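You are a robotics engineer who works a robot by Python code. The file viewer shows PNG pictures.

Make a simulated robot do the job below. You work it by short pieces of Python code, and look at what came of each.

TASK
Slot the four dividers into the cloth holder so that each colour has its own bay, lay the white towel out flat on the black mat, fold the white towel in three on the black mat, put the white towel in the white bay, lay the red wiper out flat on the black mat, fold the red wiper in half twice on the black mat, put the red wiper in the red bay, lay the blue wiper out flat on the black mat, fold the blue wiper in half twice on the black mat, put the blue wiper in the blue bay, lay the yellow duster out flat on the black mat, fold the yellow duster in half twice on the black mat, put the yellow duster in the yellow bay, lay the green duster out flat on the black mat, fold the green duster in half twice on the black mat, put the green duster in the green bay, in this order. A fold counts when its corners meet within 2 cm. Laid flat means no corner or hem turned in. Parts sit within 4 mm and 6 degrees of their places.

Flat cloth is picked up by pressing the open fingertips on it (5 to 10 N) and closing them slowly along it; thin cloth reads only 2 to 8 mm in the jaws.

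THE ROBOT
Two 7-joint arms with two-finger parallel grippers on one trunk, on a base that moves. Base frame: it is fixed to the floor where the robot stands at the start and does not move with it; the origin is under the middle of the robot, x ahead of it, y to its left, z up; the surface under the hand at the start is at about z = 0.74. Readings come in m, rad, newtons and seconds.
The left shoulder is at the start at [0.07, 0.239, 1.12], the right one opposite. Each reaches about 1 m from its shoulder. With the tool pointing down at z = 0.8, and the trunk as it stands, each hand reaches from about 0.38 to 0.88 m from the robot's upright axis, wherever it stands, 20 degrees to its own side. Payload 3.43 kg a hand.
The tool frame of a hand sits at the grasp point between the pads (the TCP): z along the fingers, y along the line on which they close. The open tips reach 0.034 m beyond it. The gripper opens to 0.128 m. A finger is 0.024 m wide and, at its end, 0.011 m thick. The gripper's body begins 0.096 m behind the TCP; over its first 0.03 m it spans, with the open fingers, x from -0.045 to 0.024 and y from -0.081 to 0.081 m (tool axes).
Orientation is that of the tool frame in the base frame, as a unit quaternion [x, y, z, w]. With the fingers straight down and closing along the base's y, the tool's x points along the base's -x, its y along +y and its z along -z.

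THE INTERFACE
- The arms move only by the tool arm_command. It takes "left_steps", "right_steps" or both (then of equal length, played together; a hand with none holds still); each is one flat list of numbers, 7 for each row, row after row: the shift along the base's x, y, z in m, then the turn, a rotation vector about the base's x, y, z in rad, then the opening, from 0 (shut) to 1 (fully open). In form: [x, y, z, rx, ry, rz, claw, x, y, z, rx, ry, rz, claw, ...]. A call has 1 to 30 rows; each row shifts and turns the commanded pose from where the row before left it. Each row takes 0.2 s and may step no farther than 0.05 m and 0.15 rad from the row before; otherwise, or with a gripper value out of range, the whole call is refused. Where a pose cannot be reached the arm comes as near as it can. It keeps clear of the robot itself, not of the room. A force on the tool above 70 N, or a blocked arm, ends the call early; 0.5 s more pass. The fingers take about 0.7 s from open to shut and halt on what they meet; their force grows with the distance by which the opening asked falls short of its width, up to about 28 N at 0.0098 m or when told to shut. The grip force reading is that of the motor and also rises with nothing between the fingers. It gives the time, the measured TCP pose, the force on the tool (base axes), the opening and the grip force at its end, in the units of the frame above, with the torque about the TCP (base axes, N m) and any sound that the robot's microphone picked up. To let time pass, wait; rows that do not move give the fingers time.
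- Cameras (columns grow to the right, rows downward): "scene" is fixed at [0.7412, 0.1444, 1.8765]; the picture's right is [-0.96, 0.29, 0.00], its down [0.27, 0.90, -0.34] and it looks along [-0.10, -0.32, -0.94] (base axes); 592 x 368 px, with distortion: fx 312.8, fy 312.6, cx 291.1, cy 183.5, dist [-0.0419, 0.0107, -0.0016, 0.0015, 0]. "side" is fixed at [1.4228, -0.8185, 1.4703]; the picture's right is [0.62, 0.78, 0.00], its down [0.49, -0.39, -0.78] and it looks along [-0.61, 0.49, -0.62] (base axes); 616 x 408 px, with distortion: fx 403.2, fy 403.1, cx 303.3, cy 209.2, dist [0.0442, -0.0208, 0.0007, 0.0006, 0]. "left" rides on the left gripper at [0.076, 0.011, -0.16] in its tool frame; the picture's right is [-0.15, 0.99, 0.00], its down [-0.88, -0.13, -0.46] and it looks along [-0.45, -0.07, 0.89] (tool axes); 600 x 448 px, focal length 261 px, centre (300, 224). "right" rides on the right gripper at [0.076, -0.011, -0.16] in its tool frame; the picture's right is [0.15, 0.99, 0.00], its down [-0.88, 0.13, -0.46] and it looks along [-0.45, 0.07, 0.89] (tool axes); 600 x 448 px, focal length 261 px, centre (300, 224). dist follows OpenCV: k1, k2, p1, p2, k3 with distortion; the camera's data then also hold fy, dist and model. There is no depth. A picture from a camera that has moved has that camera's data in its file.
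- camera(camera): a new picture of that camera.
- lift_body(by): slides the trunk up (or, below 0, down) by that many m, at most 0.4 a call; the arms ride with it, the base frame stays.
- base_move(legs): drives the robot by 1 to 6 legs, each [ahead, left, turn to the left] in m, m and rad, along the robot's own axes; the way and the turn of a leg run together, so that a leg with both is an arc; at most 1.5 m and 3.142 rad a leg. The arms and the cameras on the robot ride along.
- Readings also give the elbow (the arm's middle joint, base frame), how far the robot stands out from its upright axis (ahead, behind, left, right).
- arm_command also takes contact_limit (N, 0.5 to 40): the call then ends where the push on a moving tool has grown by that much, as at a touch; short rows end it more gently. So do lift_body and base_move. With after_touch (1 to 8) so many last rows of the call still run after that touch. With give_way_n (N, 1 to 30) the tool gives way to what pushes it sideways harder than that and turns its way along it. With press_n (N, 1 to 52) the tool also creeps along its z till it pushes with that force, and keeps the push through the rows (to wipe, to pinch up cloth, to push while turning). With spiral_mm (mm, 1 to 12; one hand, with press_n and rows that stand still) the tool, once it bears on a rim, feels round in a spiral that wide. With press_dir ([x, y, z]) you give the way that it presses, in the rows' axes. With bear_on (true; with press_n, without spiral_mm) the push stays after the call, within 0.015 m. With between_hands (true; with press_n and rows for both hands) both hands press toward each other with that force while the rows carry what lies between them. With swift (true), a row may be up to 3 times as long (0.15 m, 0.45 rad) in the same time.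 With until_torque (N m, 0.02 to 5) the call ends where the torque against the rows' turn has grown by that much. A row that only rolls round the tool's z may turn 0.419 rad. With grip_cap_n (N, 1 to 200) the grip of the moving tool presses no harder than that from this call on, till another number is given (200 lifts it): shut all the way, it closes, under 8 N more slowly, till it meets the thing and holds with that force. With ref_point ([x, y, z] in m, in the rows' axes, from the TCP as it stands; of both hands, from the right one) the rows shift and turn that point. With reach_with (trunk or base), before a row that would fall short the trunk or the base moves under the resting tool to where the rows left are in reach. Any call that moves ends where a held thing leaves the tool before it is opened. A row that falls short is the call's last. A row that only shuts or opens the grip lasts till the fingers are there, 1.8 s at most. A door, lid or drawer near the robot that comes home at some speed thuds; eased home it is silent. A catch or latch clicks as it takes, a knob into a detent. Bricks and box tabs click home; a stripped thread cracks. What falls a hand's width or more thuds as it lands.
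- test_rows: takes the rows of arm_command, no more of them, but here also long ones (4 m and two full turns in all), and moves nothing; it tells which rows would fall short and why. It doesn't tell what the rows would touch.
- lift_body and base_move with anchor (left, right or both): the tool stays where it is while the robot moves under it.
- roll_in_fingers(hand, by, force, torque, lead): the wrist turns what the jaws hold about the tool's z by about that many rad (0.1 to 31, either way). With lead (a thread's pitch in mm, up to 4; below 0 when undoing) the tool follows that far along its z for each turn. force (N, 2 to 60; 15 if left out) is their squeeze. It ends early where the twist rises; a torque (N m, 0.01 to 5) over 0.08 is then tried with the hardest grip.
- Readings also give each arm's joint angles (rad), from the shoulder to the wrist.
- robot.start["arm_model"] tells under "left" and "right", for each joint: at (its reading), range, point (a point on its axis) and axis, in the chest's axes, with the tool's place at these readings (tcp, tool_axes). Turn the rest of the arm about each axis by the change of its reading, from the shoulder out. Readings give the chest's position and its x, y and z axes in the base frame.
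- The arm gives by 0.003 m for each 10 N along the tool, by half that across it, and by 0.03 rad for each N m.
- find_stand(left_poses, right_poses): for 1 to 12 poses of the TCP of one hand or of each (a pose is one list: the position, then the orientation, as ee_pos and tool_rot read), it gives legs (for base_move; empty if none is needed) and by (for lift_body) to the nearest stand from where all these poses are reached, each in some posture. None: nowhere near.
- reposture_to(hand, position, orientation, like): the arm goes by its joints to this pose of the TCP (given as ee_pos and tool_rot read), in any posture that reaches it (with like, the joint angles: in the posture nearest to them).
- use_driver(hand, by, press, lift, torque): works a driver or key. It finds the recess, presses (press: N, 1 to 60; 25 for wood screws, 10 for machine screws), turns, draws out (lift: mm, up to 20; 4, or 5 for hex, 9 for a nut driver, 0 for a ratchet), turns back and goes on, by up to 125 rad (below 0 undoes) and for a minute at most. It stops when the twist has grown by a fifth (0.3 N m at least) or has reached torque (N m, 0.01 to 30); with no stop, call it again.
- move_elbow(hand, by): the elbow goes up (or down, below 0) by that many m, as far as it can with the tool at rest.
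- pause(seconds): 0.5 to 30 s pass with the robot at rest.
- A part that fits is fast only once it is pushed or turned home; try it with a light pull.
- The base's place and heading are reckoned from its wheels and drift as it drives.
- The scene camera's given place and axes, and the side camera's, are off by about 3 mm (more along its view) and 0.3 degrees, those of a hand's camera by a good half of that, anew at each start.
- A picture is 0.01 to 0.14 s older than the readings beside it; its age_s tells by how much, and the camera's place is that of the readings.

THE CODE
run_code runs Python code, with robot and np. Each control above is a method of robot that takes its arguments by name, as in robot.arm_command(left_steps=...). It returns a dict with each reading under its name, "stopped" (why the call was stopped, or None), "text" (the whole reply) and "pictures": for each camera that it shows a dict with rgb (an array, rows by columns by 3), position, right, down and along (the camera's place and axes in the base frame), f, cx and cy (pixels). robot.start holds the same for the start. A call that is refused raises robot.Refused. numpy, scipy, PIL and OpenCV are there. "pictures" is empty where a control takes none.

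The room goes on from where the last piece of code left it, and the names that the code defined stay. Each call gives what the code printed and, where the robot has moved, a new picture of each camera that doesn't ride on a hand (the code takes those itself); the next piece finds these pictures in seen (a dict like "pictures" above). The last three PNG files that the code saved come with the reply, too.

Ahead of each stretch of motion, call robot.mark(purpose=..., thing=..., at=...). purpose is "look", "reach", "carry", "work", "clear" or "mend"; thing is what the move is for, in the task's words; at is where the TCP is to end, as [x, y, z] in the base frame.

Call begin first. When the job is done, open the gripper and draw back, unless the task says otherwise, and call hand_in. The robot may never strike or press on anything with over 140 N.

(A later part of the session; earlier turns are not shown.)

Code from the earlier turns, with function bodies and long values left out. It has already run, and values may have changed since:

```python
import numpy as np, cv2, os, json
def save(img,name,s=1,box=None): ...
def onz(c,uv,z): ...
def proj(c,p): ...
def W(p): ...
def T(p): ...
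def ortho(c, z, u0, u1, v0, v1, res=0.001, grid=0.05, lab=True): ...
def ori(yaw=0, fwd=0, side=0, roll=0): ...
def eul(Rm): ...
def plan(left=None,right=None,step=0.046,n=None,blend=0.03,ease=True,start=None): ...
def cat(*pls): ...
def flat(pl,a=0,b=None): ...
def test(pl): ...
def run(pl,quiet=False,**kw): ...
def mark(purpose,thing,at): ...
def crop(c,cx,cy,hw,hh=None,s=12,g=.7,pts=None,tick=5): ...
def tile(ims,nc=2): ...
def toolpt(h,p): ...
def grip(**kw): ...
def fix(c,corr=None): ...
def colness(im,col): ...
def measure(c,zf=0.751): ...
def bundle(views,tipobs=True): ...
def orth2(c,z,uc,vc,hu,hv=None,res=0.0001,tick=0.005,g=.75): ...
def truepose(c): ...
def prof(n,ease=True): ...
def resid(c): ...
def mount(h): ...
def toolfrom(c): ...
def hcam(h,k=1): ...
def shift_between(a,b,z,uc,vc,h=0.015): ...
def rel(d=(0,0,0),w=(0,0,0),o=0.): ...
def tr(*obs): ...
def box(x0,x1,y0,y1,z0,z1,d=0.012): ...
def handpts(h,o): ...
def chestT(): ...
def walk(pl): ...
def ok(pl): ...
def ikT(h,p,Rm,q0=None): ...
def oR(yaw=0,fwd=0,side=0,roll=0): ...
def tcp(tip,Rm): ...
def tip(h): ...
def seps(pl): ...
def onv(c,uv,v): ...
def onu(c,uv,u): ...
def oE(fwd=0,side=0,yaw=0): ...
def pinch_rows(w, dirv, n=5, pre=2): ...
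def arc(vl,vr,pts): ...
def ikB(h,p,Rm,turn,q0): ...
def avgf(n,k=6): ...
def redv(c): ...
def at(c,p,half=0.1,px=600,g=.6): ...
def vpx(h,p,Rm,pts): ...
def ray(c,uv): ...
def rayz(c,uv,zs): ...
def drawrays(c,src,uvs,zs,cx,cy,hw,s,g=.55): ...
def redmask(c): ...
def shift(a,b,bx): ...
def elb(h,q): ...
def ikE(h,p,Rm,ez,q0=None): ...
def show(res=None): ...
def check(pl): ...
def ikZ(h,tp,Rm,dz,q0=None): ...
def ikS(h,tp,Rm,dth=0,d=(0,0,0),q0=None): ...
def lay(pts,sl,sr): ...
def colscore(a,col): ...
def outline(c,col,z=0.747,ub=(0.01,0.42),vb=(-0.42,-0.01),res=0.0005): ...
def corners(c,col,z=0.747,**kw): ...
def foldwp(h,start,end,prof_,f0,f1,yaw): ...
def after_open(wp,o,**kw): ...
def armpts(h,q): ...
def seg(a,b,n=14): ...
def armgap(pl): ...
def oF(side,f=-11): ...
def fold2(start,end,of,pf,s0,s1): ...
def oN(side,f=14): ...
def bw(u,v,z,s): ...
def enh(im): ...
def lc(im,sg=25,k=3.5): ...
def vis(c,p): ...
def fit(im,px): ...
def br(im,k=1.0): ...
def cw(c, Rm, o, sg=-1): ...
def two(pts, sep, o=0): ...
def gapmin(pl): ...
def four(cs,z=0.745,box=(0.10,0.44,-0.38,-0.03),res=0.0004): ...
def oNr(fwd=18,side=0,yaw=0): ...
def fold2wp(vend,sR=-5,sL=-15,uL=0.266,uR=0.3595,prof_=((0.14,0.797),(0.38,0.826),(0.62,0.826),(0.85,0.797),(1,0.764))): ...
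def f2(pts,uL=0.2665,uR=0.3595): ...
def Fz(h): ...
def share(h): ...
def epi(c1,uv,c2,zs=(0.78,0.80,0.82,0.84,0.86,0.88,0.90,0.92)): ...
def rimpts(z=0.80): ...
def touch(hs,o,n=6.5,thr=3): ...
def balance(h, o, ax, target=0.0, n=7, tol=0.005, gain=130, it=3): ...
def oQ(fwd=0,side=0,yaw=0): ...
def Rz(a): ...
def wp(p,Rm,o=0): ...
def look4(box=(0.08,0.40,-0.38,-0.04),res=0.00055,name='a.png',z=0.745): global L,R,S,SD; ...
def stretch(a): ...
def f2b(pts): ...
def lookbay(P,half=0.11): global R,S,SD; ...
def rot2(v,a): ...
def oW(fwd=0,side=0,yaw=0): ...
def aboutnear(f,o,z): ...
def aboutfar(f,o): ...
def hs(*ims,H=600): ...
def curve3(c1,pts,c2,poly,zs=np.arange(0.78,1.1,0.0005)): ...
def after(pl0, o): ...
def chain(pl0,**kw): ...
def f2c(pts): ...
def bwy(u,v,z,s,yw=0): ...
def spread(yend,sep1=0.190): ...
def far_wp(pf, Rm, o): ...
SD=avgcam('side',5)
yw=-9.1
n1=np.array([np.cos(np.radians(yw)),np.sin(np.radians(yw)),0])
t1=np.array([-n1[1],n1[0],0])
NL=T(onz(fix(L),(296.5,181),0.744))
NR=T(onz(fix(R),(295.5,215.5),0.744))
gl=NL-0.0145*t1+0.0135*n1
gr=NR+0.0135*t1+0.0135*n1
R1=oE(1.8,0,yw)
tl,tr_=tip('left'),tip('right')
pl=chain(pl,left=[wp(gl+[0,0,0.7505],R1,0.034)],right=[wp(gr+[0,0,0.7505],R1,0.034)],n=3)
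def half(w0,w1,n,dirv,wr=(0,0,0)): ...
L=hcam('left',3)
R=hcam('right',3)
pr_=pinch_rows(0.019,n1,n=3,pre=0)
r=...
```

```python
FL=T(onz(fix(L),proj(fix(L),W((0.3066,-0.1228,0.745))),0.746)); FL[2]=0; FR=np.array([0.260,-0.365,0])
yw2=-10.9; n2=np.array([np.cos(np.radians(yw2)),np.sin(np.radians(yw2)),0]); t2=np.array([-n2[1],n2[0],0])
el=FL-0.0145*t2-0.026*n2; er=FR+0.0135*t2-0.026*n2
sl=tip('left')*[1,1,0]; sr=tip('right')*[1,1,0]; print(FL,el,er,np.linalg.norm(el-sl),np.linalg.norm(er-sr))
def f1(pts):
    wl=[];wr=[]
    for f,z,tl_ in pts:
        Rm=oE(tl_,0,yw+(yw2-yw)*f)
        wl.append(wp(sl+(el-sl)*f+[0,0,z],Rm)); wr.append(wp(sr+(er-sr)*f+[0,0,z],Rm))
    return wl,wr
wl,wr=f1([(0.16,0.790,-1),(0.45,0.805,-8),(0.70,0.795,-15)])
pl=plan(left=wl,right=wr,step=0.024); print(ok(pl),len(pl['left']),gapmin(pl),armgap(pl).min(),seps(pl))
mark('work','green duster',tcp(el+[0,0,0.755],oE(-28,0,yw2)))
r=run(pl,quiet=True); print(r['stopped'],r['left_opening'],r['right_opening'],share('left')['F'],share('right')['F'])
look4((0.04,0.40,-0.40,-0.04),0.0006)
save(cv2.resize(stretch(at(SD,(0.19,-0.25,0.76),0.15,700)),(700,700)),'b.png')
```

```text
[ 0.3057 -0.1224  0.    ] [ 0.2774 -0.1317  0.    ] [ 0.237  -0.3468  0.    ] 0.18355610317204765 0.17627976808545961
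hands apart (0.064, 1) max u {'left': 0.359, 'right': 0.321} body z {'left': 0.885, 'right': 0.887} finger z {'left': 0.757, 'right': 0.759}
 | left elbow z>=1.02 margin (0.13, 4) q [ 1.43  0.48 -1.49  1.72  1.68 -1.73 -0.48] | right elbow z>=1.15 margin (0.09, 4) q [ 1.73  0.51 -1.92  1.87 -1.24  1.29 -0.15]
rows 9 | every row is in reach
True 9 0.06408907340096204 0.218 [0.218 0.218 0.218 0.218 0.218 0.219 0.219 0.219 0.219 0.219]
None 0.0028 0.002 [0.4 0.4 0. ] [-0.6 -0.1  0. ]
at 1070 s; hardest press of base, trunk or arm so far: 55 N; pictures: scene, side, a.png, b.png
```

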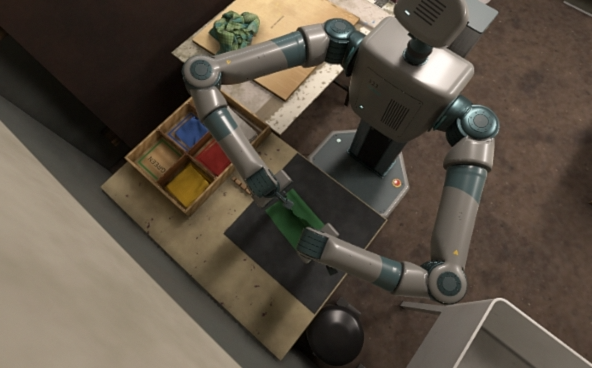

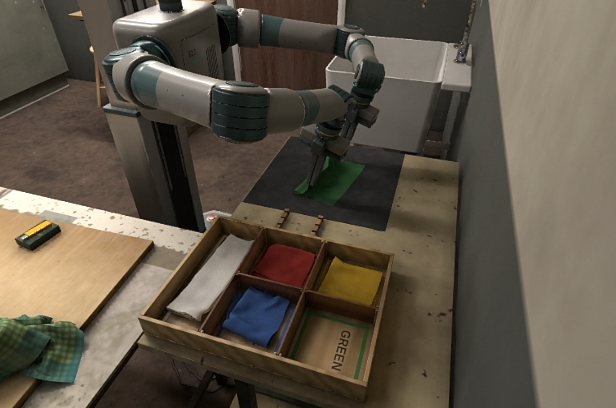

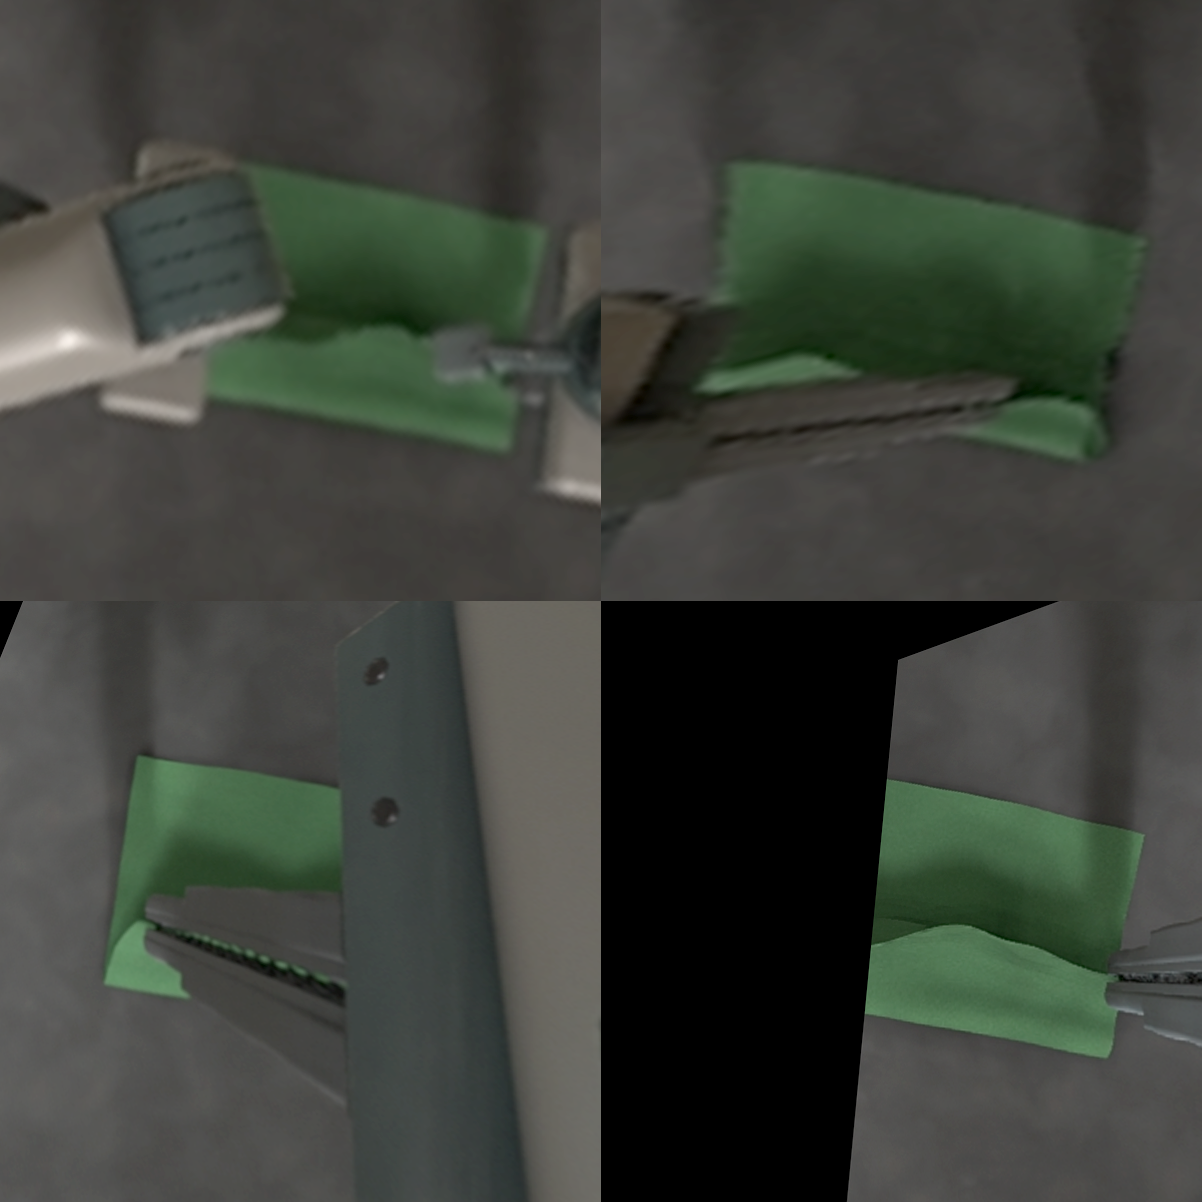

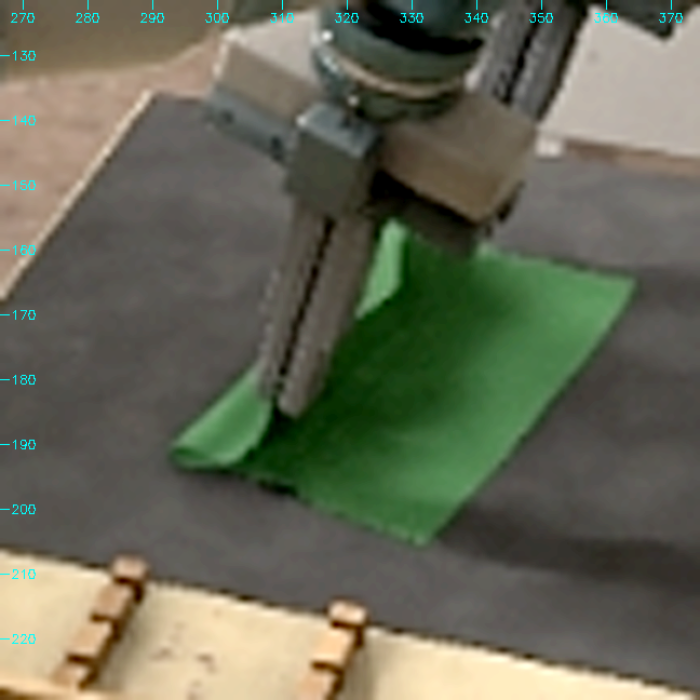

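```python
wl,wr=f1([(0.80,0.780,-20),(0.90,0.764,-24)])
pl=plan(left=wl,right=wr,n=4); print(ok(pl))
r=run(pl,quiet=True); print(r['stopped'],r['left_opening'],r['right_opening'],share('left')['F'],share('right')['F'],tip('left'),tip('right'))
look4((0.08,0.36,-0.39,-0.08),0.0005)
save(np.hstack([stretch(crop(L,300,195,70,s=5,g=.6,tick=10)),cv2.resize(stretch(at(SD,(0.21,-0.25,0.76),0.15,700)),(700,700))]),'b.png')
```

```text
hands apart (0.063, 0) max u {'left': 0.426, 'right': 0.386} body z {'left': 0.849, 'right': 0.849} finger z {'left': 0.758, 'right': 0.758}
 | left elbow z>=1.03 margin (0.2, 6) q [ 1.38  0.36 -1.51  1.38  1.71 -1.8  -0.7 ] | right elbow z>=1.11 margin (0.61, 6) q [ 1.61  0.46 -1.9   1.58 -1.13  1.4  -0.38]
rows 4 | every row is in reach
True
None 0.0028 0.002 [-0.7 -1.1 -0.7] [-0.3 -1.4  0.2] [ 0.2585 -0.1288  0.7648] [ 0.2209 -0.3428  0.7649]
at 1071 s; hardest press of base, trunk or arm so far: 55 N; pictures: scene, side, a.png, b.png
```

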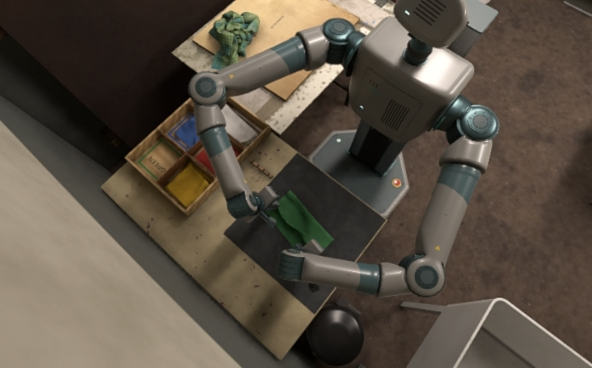

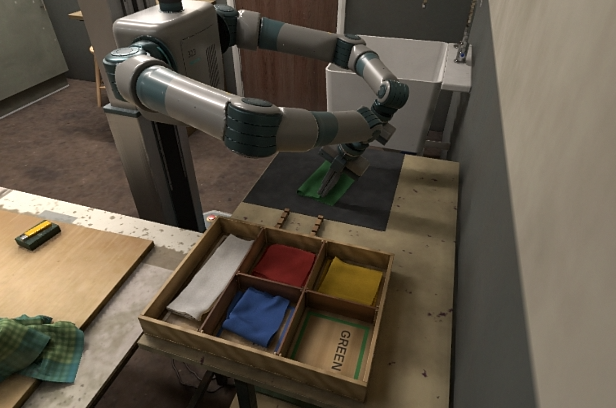

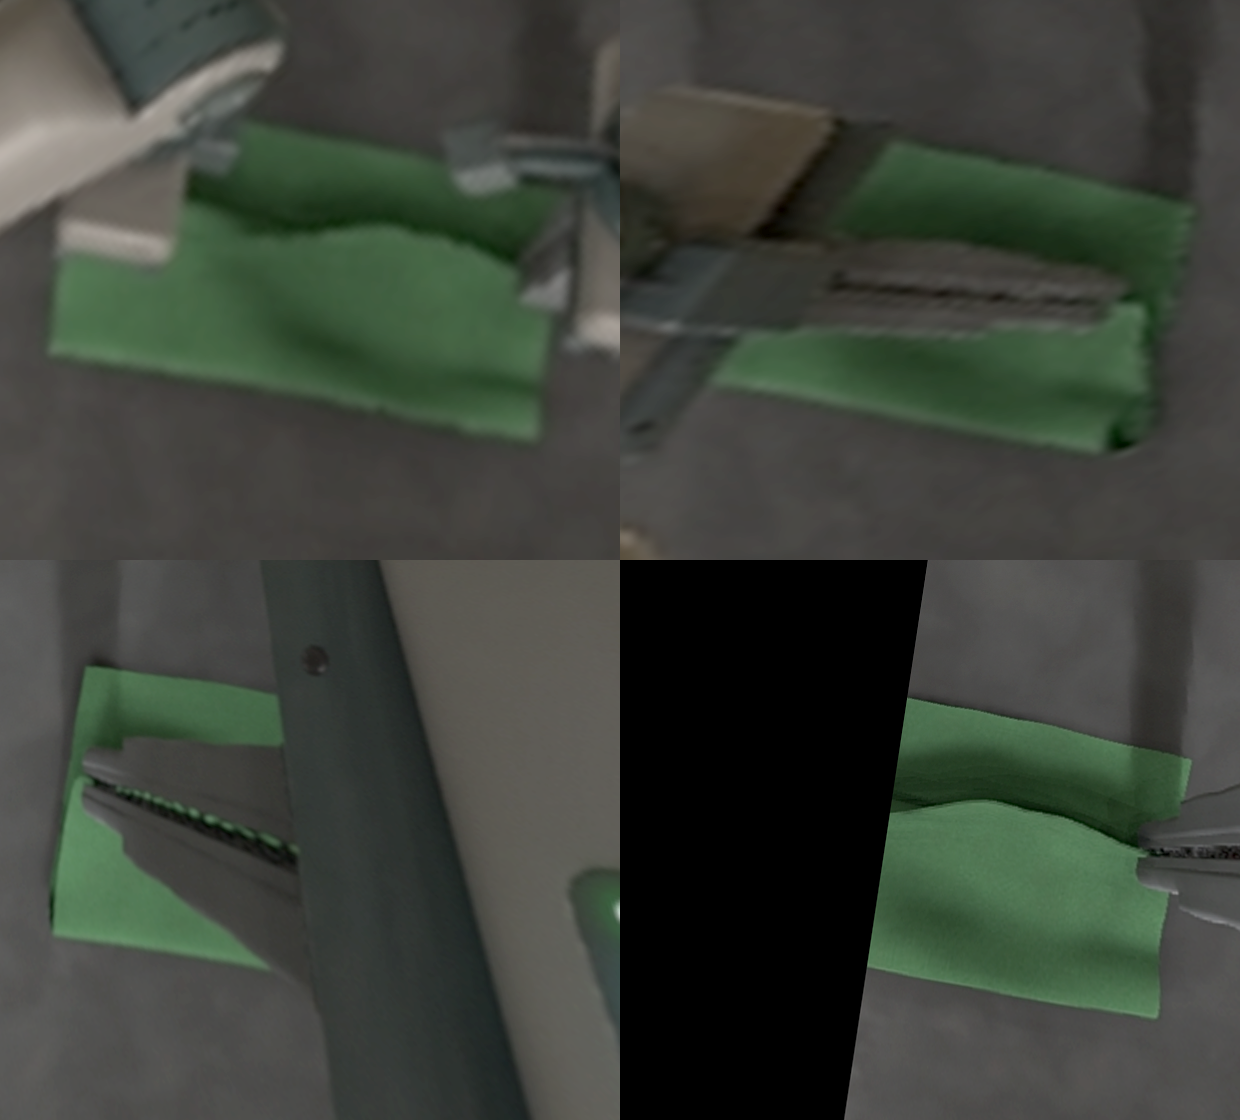

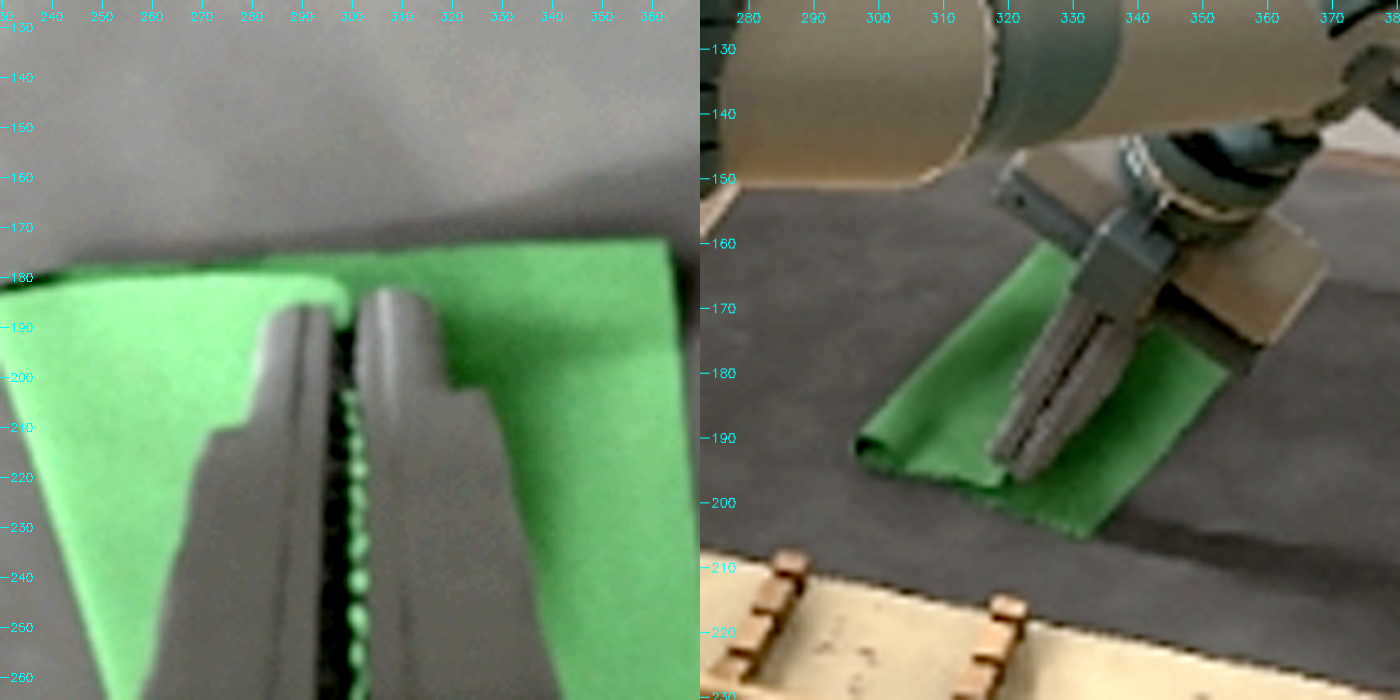

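```python
tl,tr_=tip('left')*[1,1,0],tip('right')*[1,1,0]
el=tl+0.0225*n2; er=tr_+0.021*n2
Ra_=oE(-28,0,yw2)
pl=plan(left=[wp(el+[0,0,0.756],Ra_)],right=[wp(er+[0,0,0.756],Ra_)],n=3)
Rb_=oE(-18,0,yw2)
pl=chain(pl,left=[wp(el+0.015*n2+[0,0,0.7615],Rb_,0.028)],right=[wp(er+0.015*n2+[0,0,0.7615],Rb_,0.028)],n=3)
print(ok(pl))
r=run(pl,quiet=True); print(r['stopped'],r['left_opening'],r['right_opening'],share('left')['F'],share('right')['F'],tip('left'),tip('right'))
look4((0.08,0.36,-0.39,-0.08),0.0005)
save(np.hstack([stretch(crop(L,290,195,70,s=5,g=.6,tick=10)),stretch(crop(R,290,185,70,s=5,g=.6,tick=10))]),'b.png')
```

```text
hands apart (0.063, 6) max u {'left': 0.465, 'right': 0.425} body z {'left': 0.832, 'right': 0.832} finger z {'left': 0.749, 'right': 0.749}
 | right elbow z>=1.10 margin (0.53, 6) q [ 1.62  0.45 -1.9   1.55 -1.21  1.37 -0.38] | left elbow z>=1.03 margin (0.15, 6) q [ 1.39  0.34 -1.51  1.34  1.64 -1.75 -0.74]
rows 6 | every row is in reach
True
None 0.0286 0.028 [ 0.  -0.5 -0.4] [-0.6 -0.4  0.1] [ 0.2943 -0.1335  0.7607] [ 0.256  -0.3515  0.7604]
at 1074 s; hardest press of base, trunk or arm so far: 55 N; pictures: scene, side, a.png, b.png
```

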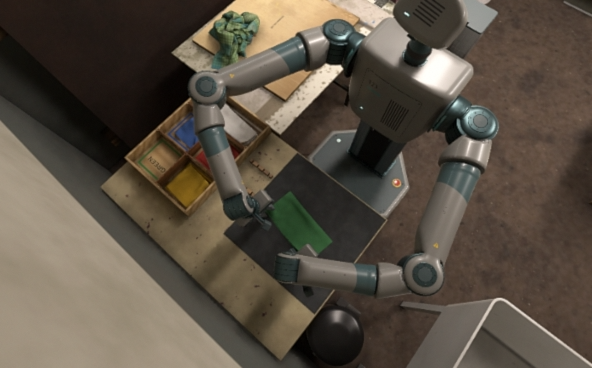

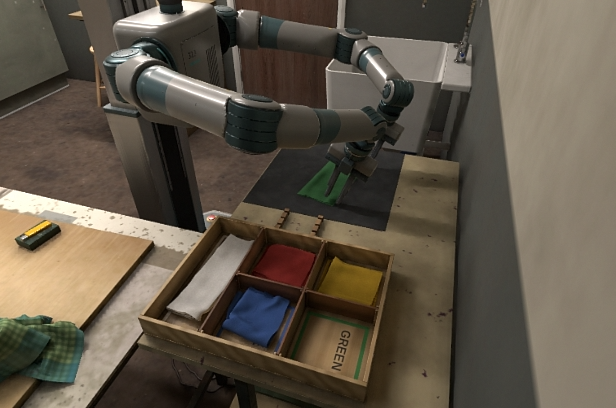

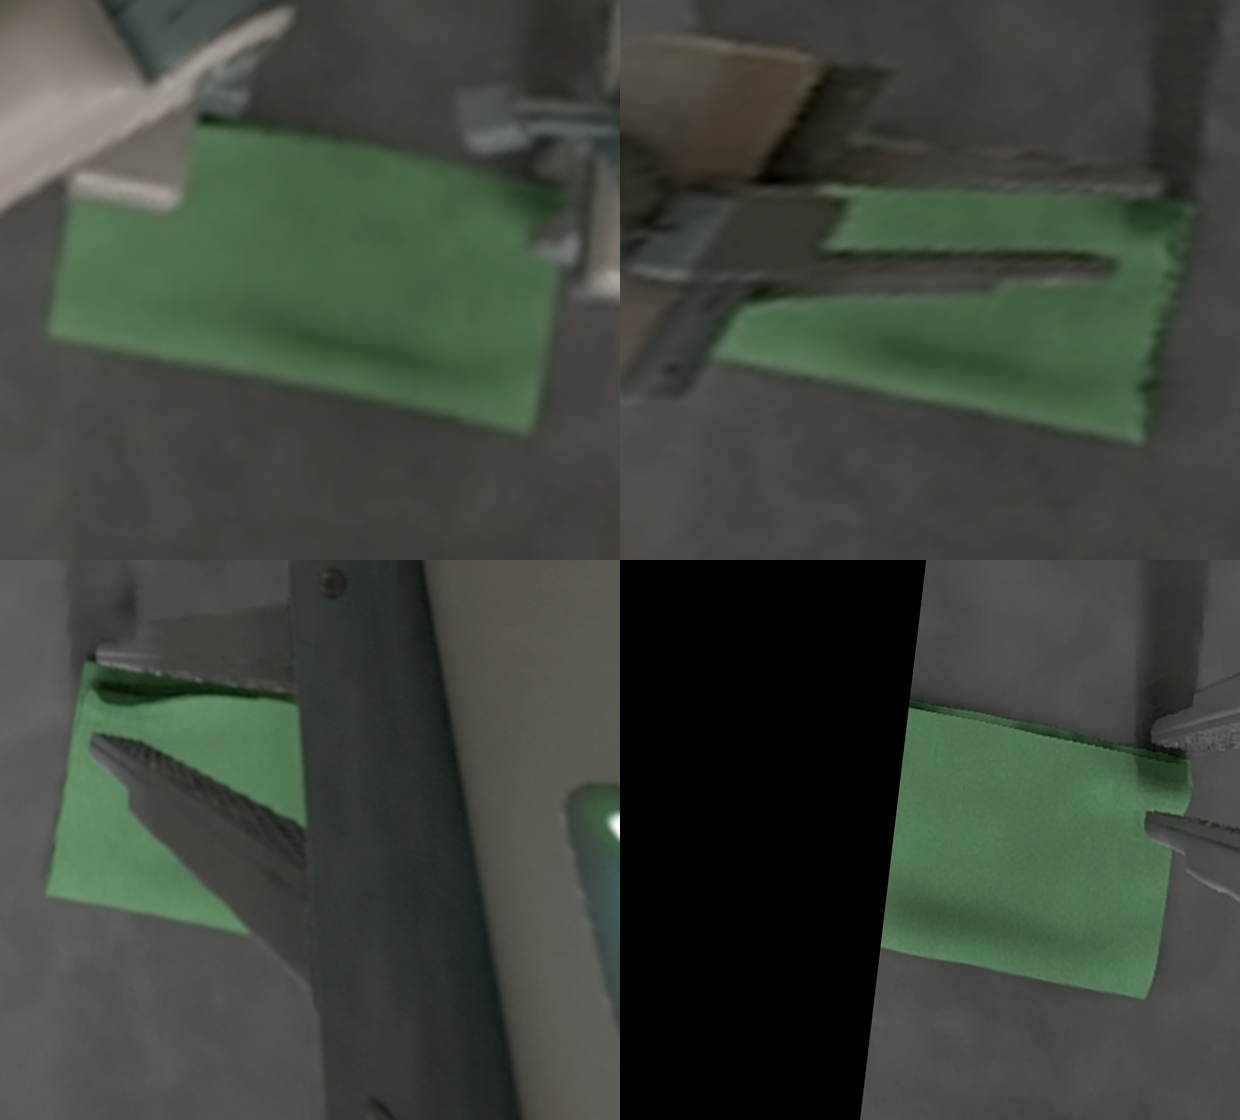

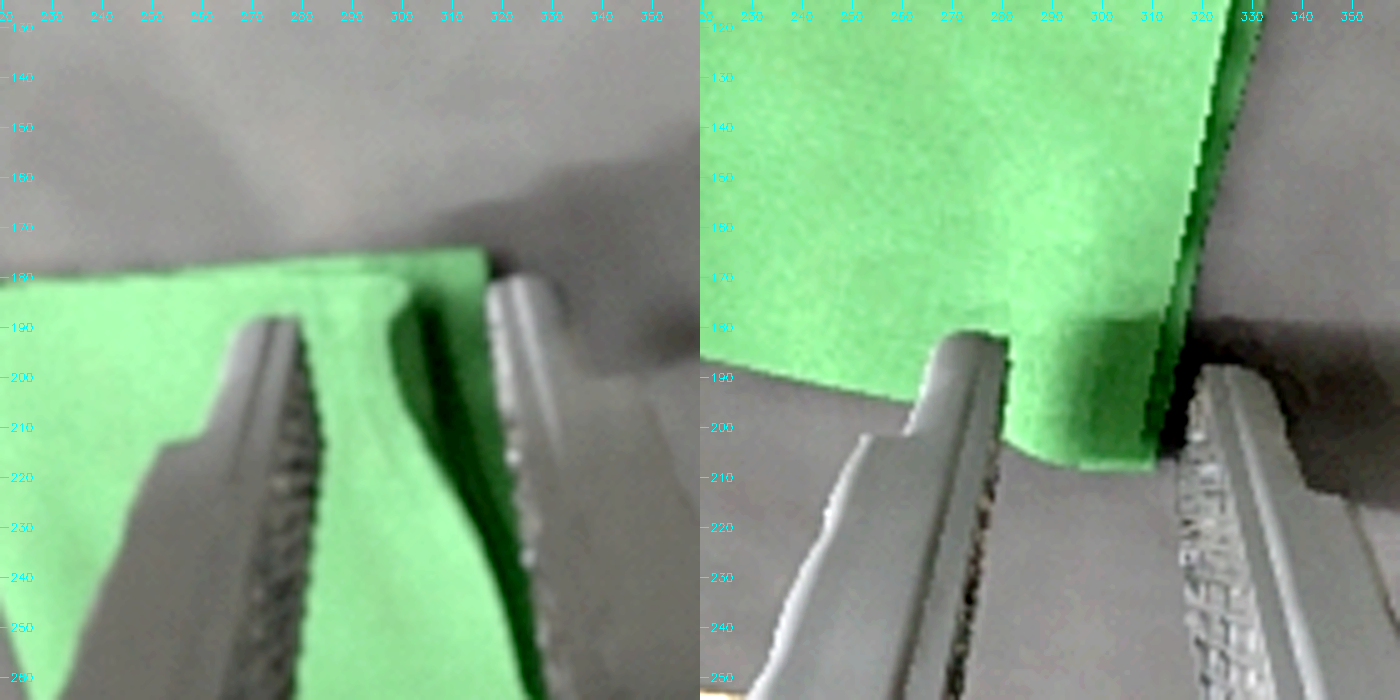

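```python
tl=tip('left')*[1,1,0]; tr_=tip('right')*[1,1,0]
wl=[wp(tl+0.005*n2+[0,0,0.7535],oE(-8,0,yw2),0.028),wp(tl+0.012*n2+[0,0,0.7505],oE(-2,0,yw2),0.028),wp(tl+0.032*n2+[0,0,0.7505],oE(0,0,yw2),0.028),wp(tl+0.040*n2+[0,0,0.775],oE(2,0,yw2+4),0.028)]
wr=[wp(tr_+0.003*n2+[0,0,0.785],oE(-12,0,yw2-8),0.029),wp(tr_+[-0.015,0.0,0.795],oR(yw2+30,-3,0),0.030)]
pl=plan(left=wl,right=wr,n=10,blend=0.006); print(ok(pl),gapmin(pl))
mark('clear','green duster',wl[-1][0])
r=run(pl,quiet=True); print(r['stopped'],tip('left'),tip('right'))
look4((0.08,0.36,-0.39,-0.08),0.0005)
save(np.hstack([stretch(crop(L,260,195,70,s=5,g=.6,tick=10)),cv2.resize(stretch(at(SD,(0.21,-0.25,0.76),0.15,700)),(700,700))]),'b.png')
```

```text
hands apart (0.064, 4) max u {'left': 0.44, 'right': 0.402} body z {'left': 0.858, 'right': 0.857} finger z {'left': 0.749, 'right': 0.751}
 | left elbow z>=1.05 margin (0.31, 6) q [ 1.47  0.44 -1.58  1.6   1.45 -1.5  -0.52] | right elbow z>=1.12 margin (0.51, 3) q [ 1.84  0.46 -2.05  1.87 -1.39  1.19  0.97]
rows 10 | every row is in reach
True 0.06402361210996237
None [ 0.3343 -0.142   0.7744] [ 0.2403 -0.3499  0.7945]
at 1076 s; hardest press of base, trunk or arm so far: 55 N; pictures: scene, side, a.png, b.png
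```

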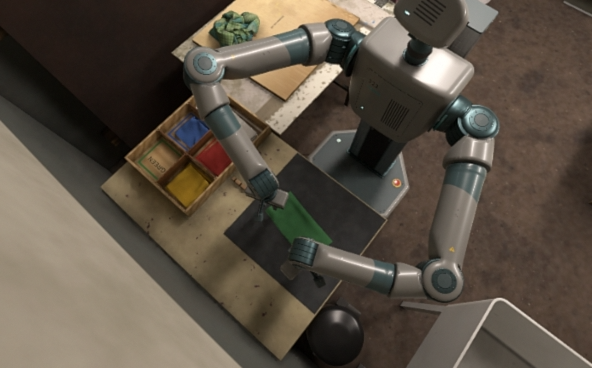

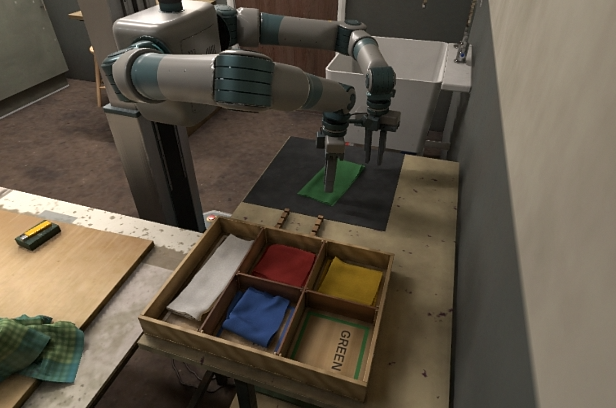

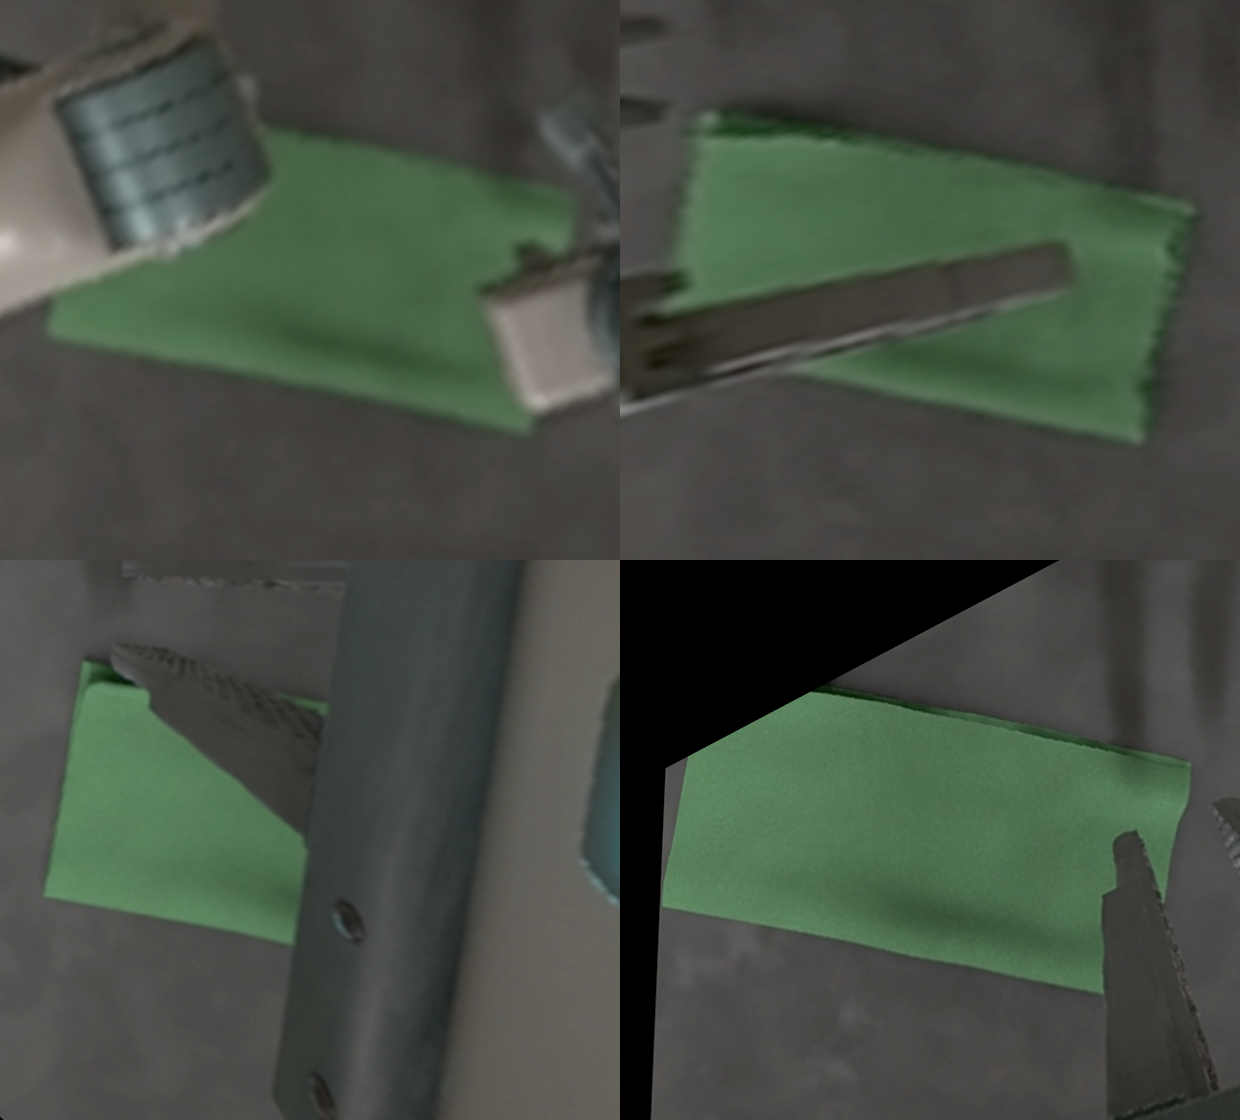

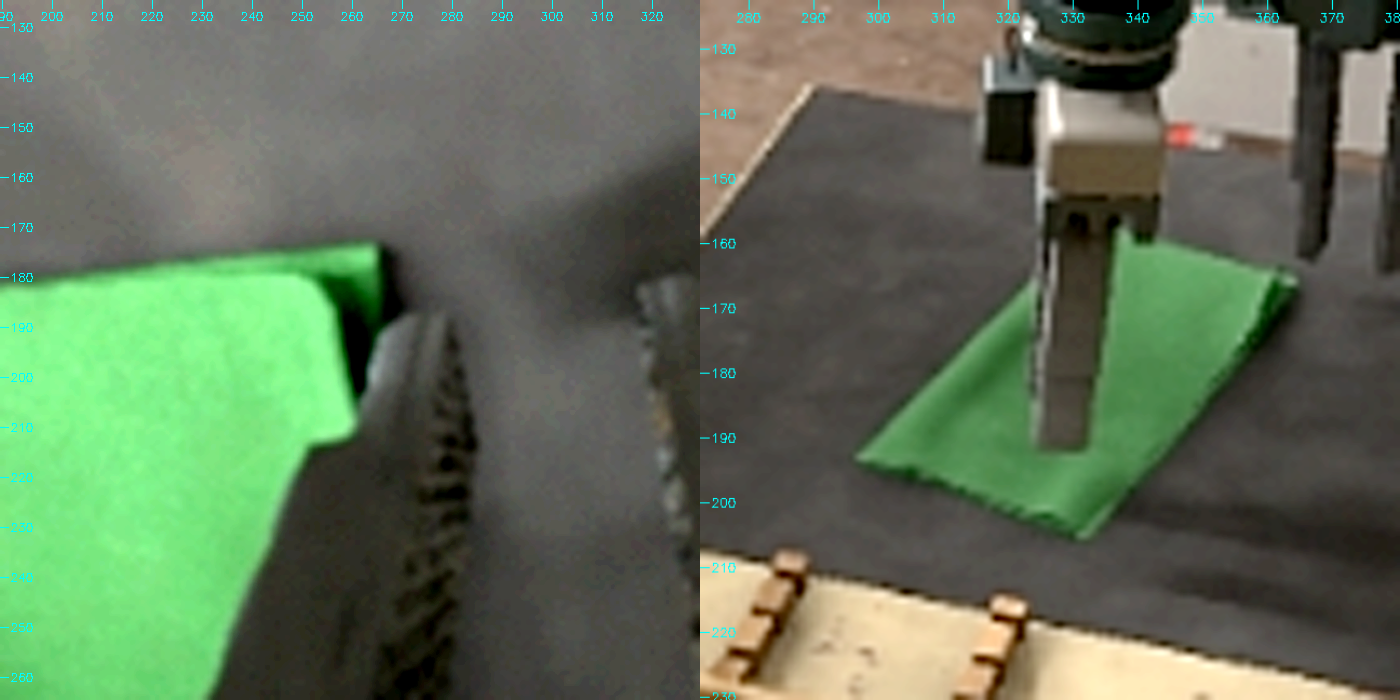

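```python
psi=-11.7; na=np.array([np.cos(np.radians(psi)),np.sin(np.radians(psi)),0]); nb=np.array([-na[1],na[0],0]); CR=np.array([0.1425,-0.344,0])
def g2(a,b,z): return CR+a*na+b*nb+[0,0,z]
def loc(p): d=np.array(p)-CR; return np.round([d@na,d@nb,p[2]],4)
Rl=oNr(25,2.3,psi); Rr=oR(psi,0,0.6); t=tip('left')
wl=[wp((0.31,-0.135,0.80),ori(0,4,0,-88),0.028),wp(g2(0.035,0.17,0.815),ori(psi,14,0,-40),0.028),wp(g2(0.004,0.067,0.812),oNr(24,2,psi-4),0.030),wp(g2(0.001,0.014,0.787),Rl,0.030),wp(g2(0.005,0.010,0.767),Rl,0.030)]
wr=[wp(g2(0.096,0.009,0.772),Rr,0.030)]
pl=plan(left=wl,right=wr,step=0.042,blend=0.015); print(len(pl['left']),gapmin(pl),armgap(pl)); print(ok(pl))
```

```text
16 0.028172935182774507 [0.216 0.214 0.213 0.207 0.2   0.194 0.19  0.189 0.185 0.178 0.173 0.17  0.169 0.17  0.165 0.163 0.162]
hands apart (0.028, 9) max u {'left': 0.415, 'right': 0.35} body z {'left': 0.869, 'right': 0.901} finger z {'left': 0.761, 'right': 0.772}
 | left elbow z>=0.99 margin (0.16, 6) q [ 1.29  0.03 -1.62  2.12  0.89 -1.83  1.82] | right elbow z>=1.19 margin (0.45, 3) q [ 1.84  0.47 -2.12  1.92 -1.48  1.08  1.56]
rows 16 | every row is in reach
True
at 1076 s; hardest press of base, trunk or arm so far: 55 N; pictures: scene, side
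```

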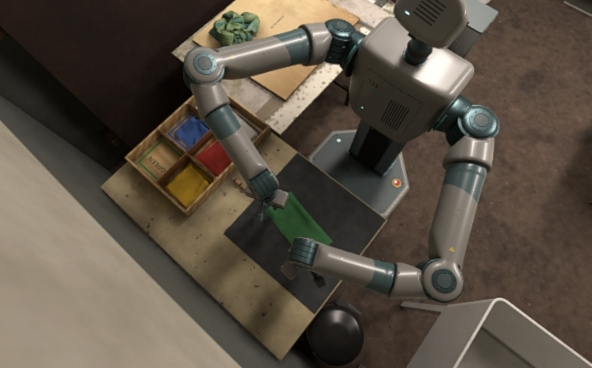

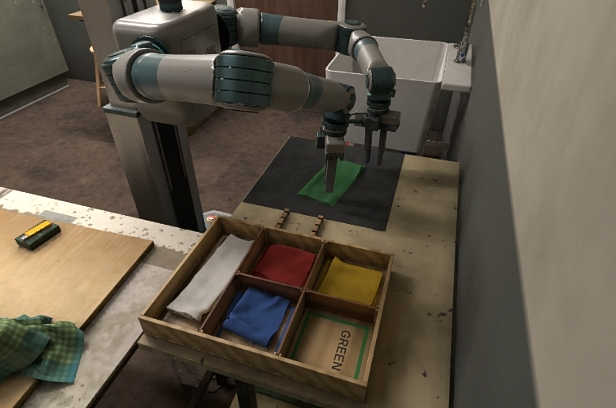

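```python
wl=[wp((0.30,-0.125,0.80),ori(0,6,0,-80),0.028),wp(g2(0.03,0.195,0.815),ori(psi,17,0,-26),0.028),wp(g2(0.002,0.067,0.808),oNr(25,2,psi-2),0.030),wp(g2(0.001,0.014,0.787),Rl,0.030),wp(g2(0.005,0.010,0.767),Rl,0.030)]
pl=plan(left=wl,right=wr,step=0.042,blend=0.015); gm=gapmin(pl); print(len(pl['left']),gm,armgap(pl).min())
if ok(pl) and gm>0.03:
    mark('reach','green duster',tcp(g2(0.011,0.0115,0.749),Rl))
    r=run(pl,quiet=True); print(r['stopped'],loc(tip('left')),loc(tip('right')))
    look4(box=(0.10,0.34,-0.39,-0.08),res=0.0005,name='b.png')
    save(hs(stretch(ortho(fix(L),0.746,0.12,0.20,-0.38,-0.30,0.00015,0.01)),stretch(ortho(fix(R),0.745,0.20,0.28,-0.39,-0.31,0.00015,0.01)),H=600),'a.png')
```

```text
16 0.0380990918063396 0.162
hands apart (0.038, 11) max u {'left': 0.415, 'right': 0.35} body z {'left': 0.869, 'right': 0.901} finger z {'left': 0.761, 'right': 0.772}
 | left elbow z>=0.99 margin (0.15, 6) q [ 1.29  0.03 -1.61  2.12  0.89 -1.83  1.81] | right elbow z>=1.19 margin (0.45, 3) q [ 1.84  0.47 -2.12  1.92 -1.48  1.08  1.56]
rows 16 | every row is in reach
None [0.0062 0.0102 0.7681] [0.0954 0.0068 0.7745]
at 1081 s; hardest press of base, trunk or arm so far: 55 N; pictures: scene, side, b.png, a.png
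```

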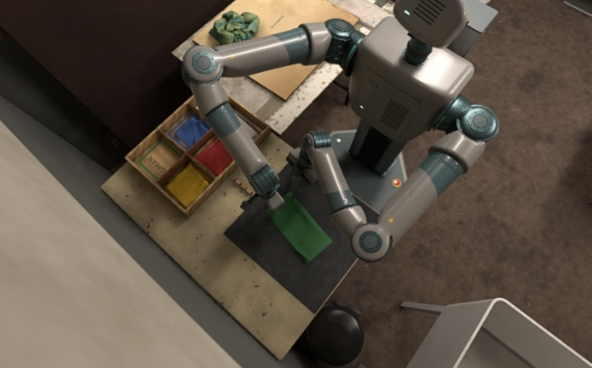

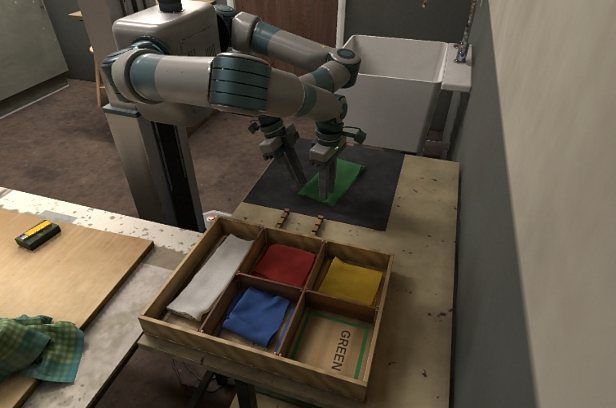

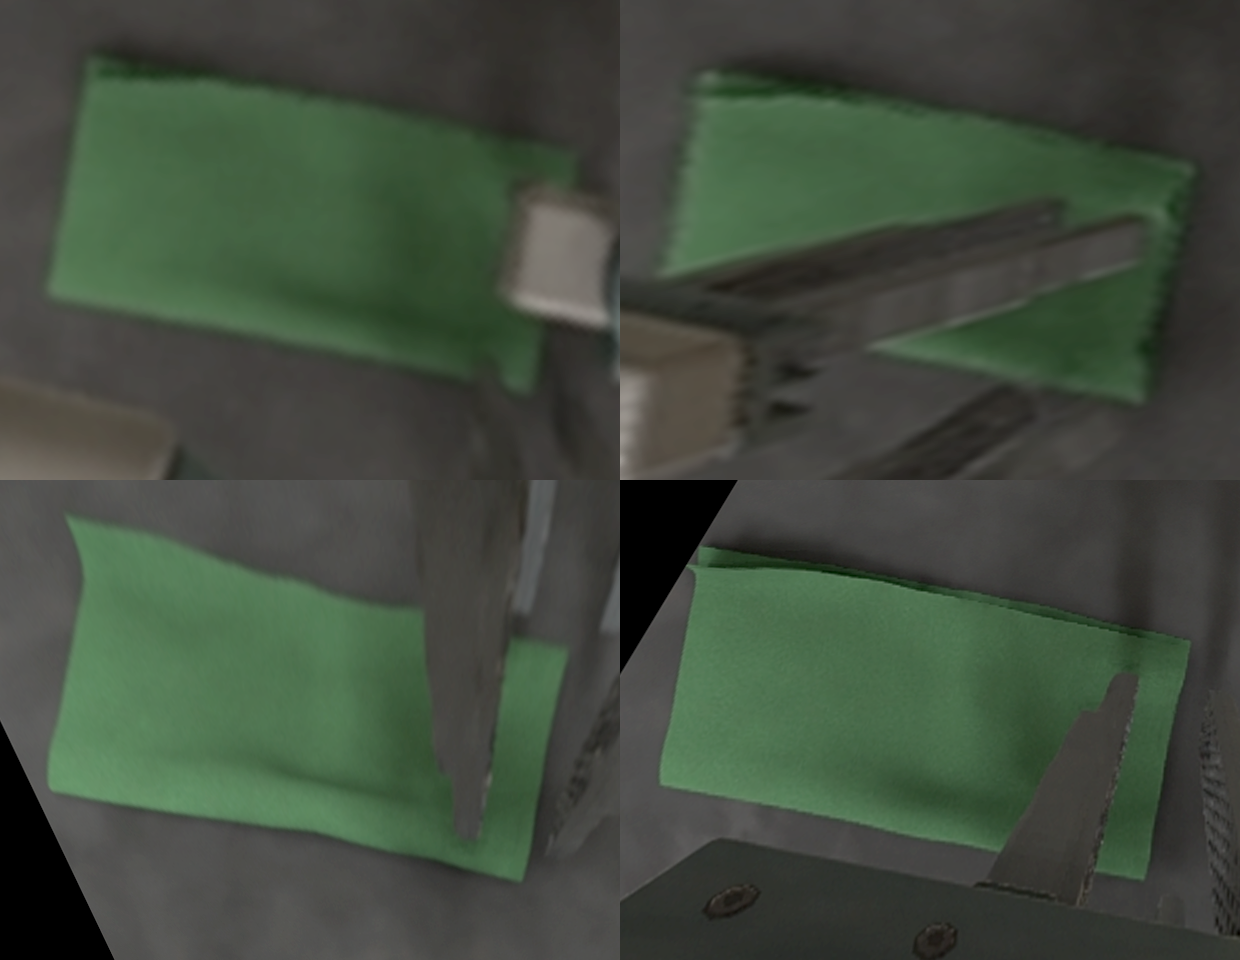

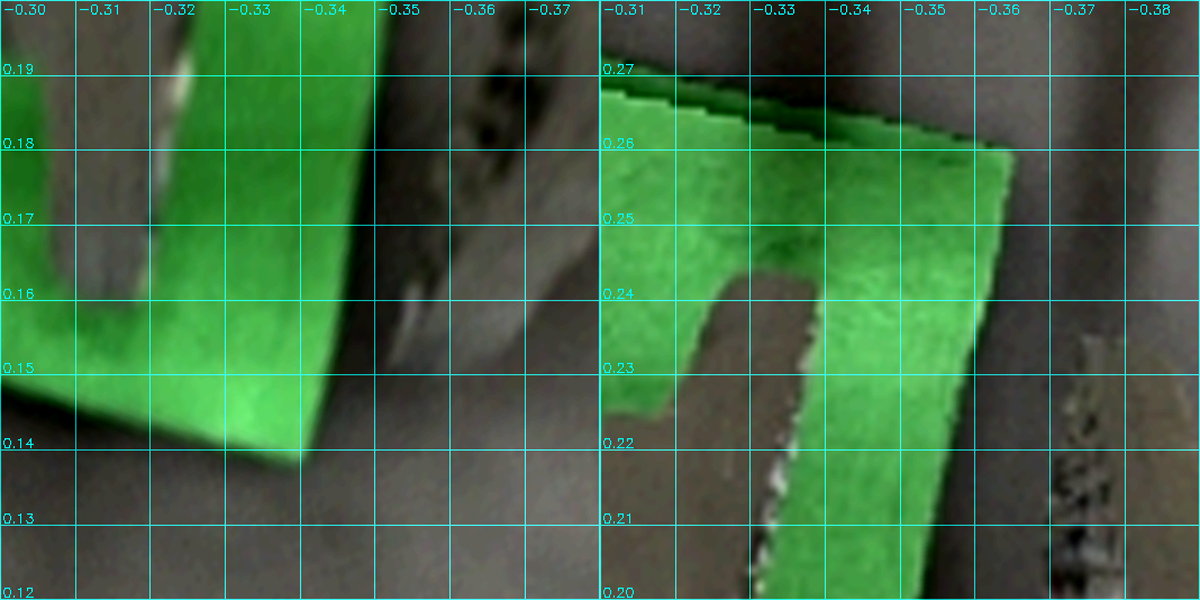

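```python
gL=np.array([0.1525,-0.3317,0])
pl=plan(left=[wp(gL-0.0015*na+[0,0,0.757],Rl,0.030),wp(gL+[0,0,0.7525],Rl,0.030)],right=[wp(g2(0.094,0.0105,0.760),Rr,0.030)],n=3,blend=0.003)
mark('work','green duster',tcp(gL+[0,0,0.749],Rl))
print(gapmin(pl)); run(pl,quiet=True); touch(['left'],0.030,n=7)
L0=hcam('left',2)
r=run({'left':half(0.030,0.016,4,0.6*nb)},quiet=True,press_n=7,press_dir=[0,0,-1]); print(r['left_opening'],share('left'))
L=hcam('left',3); R=hcam('right',2)
save(np.hstack([stretch(crop(L0,300,195,50,s=7,g=.6)),stretch(crop(L,300,195,50,s=7,g=.6))]),'a.png')
```

```text
0.05448426743257623
left {'F': array([-0.3,  0.7,  4.8]), 'du': np.float64(-0.013), 'dv': np.float64(-0.0146)} [ 0.1526 -0.3305  0.7476]
0.0174 {'F': array([-1. , -6.2,  6.7]), 'du': np.float64(-0.0175), 'dv': np.float64(-0.0109)}
at 1084 s; hardest press of base, trunk or arm so far: 55 N; pictures: scene, side, a.png
```

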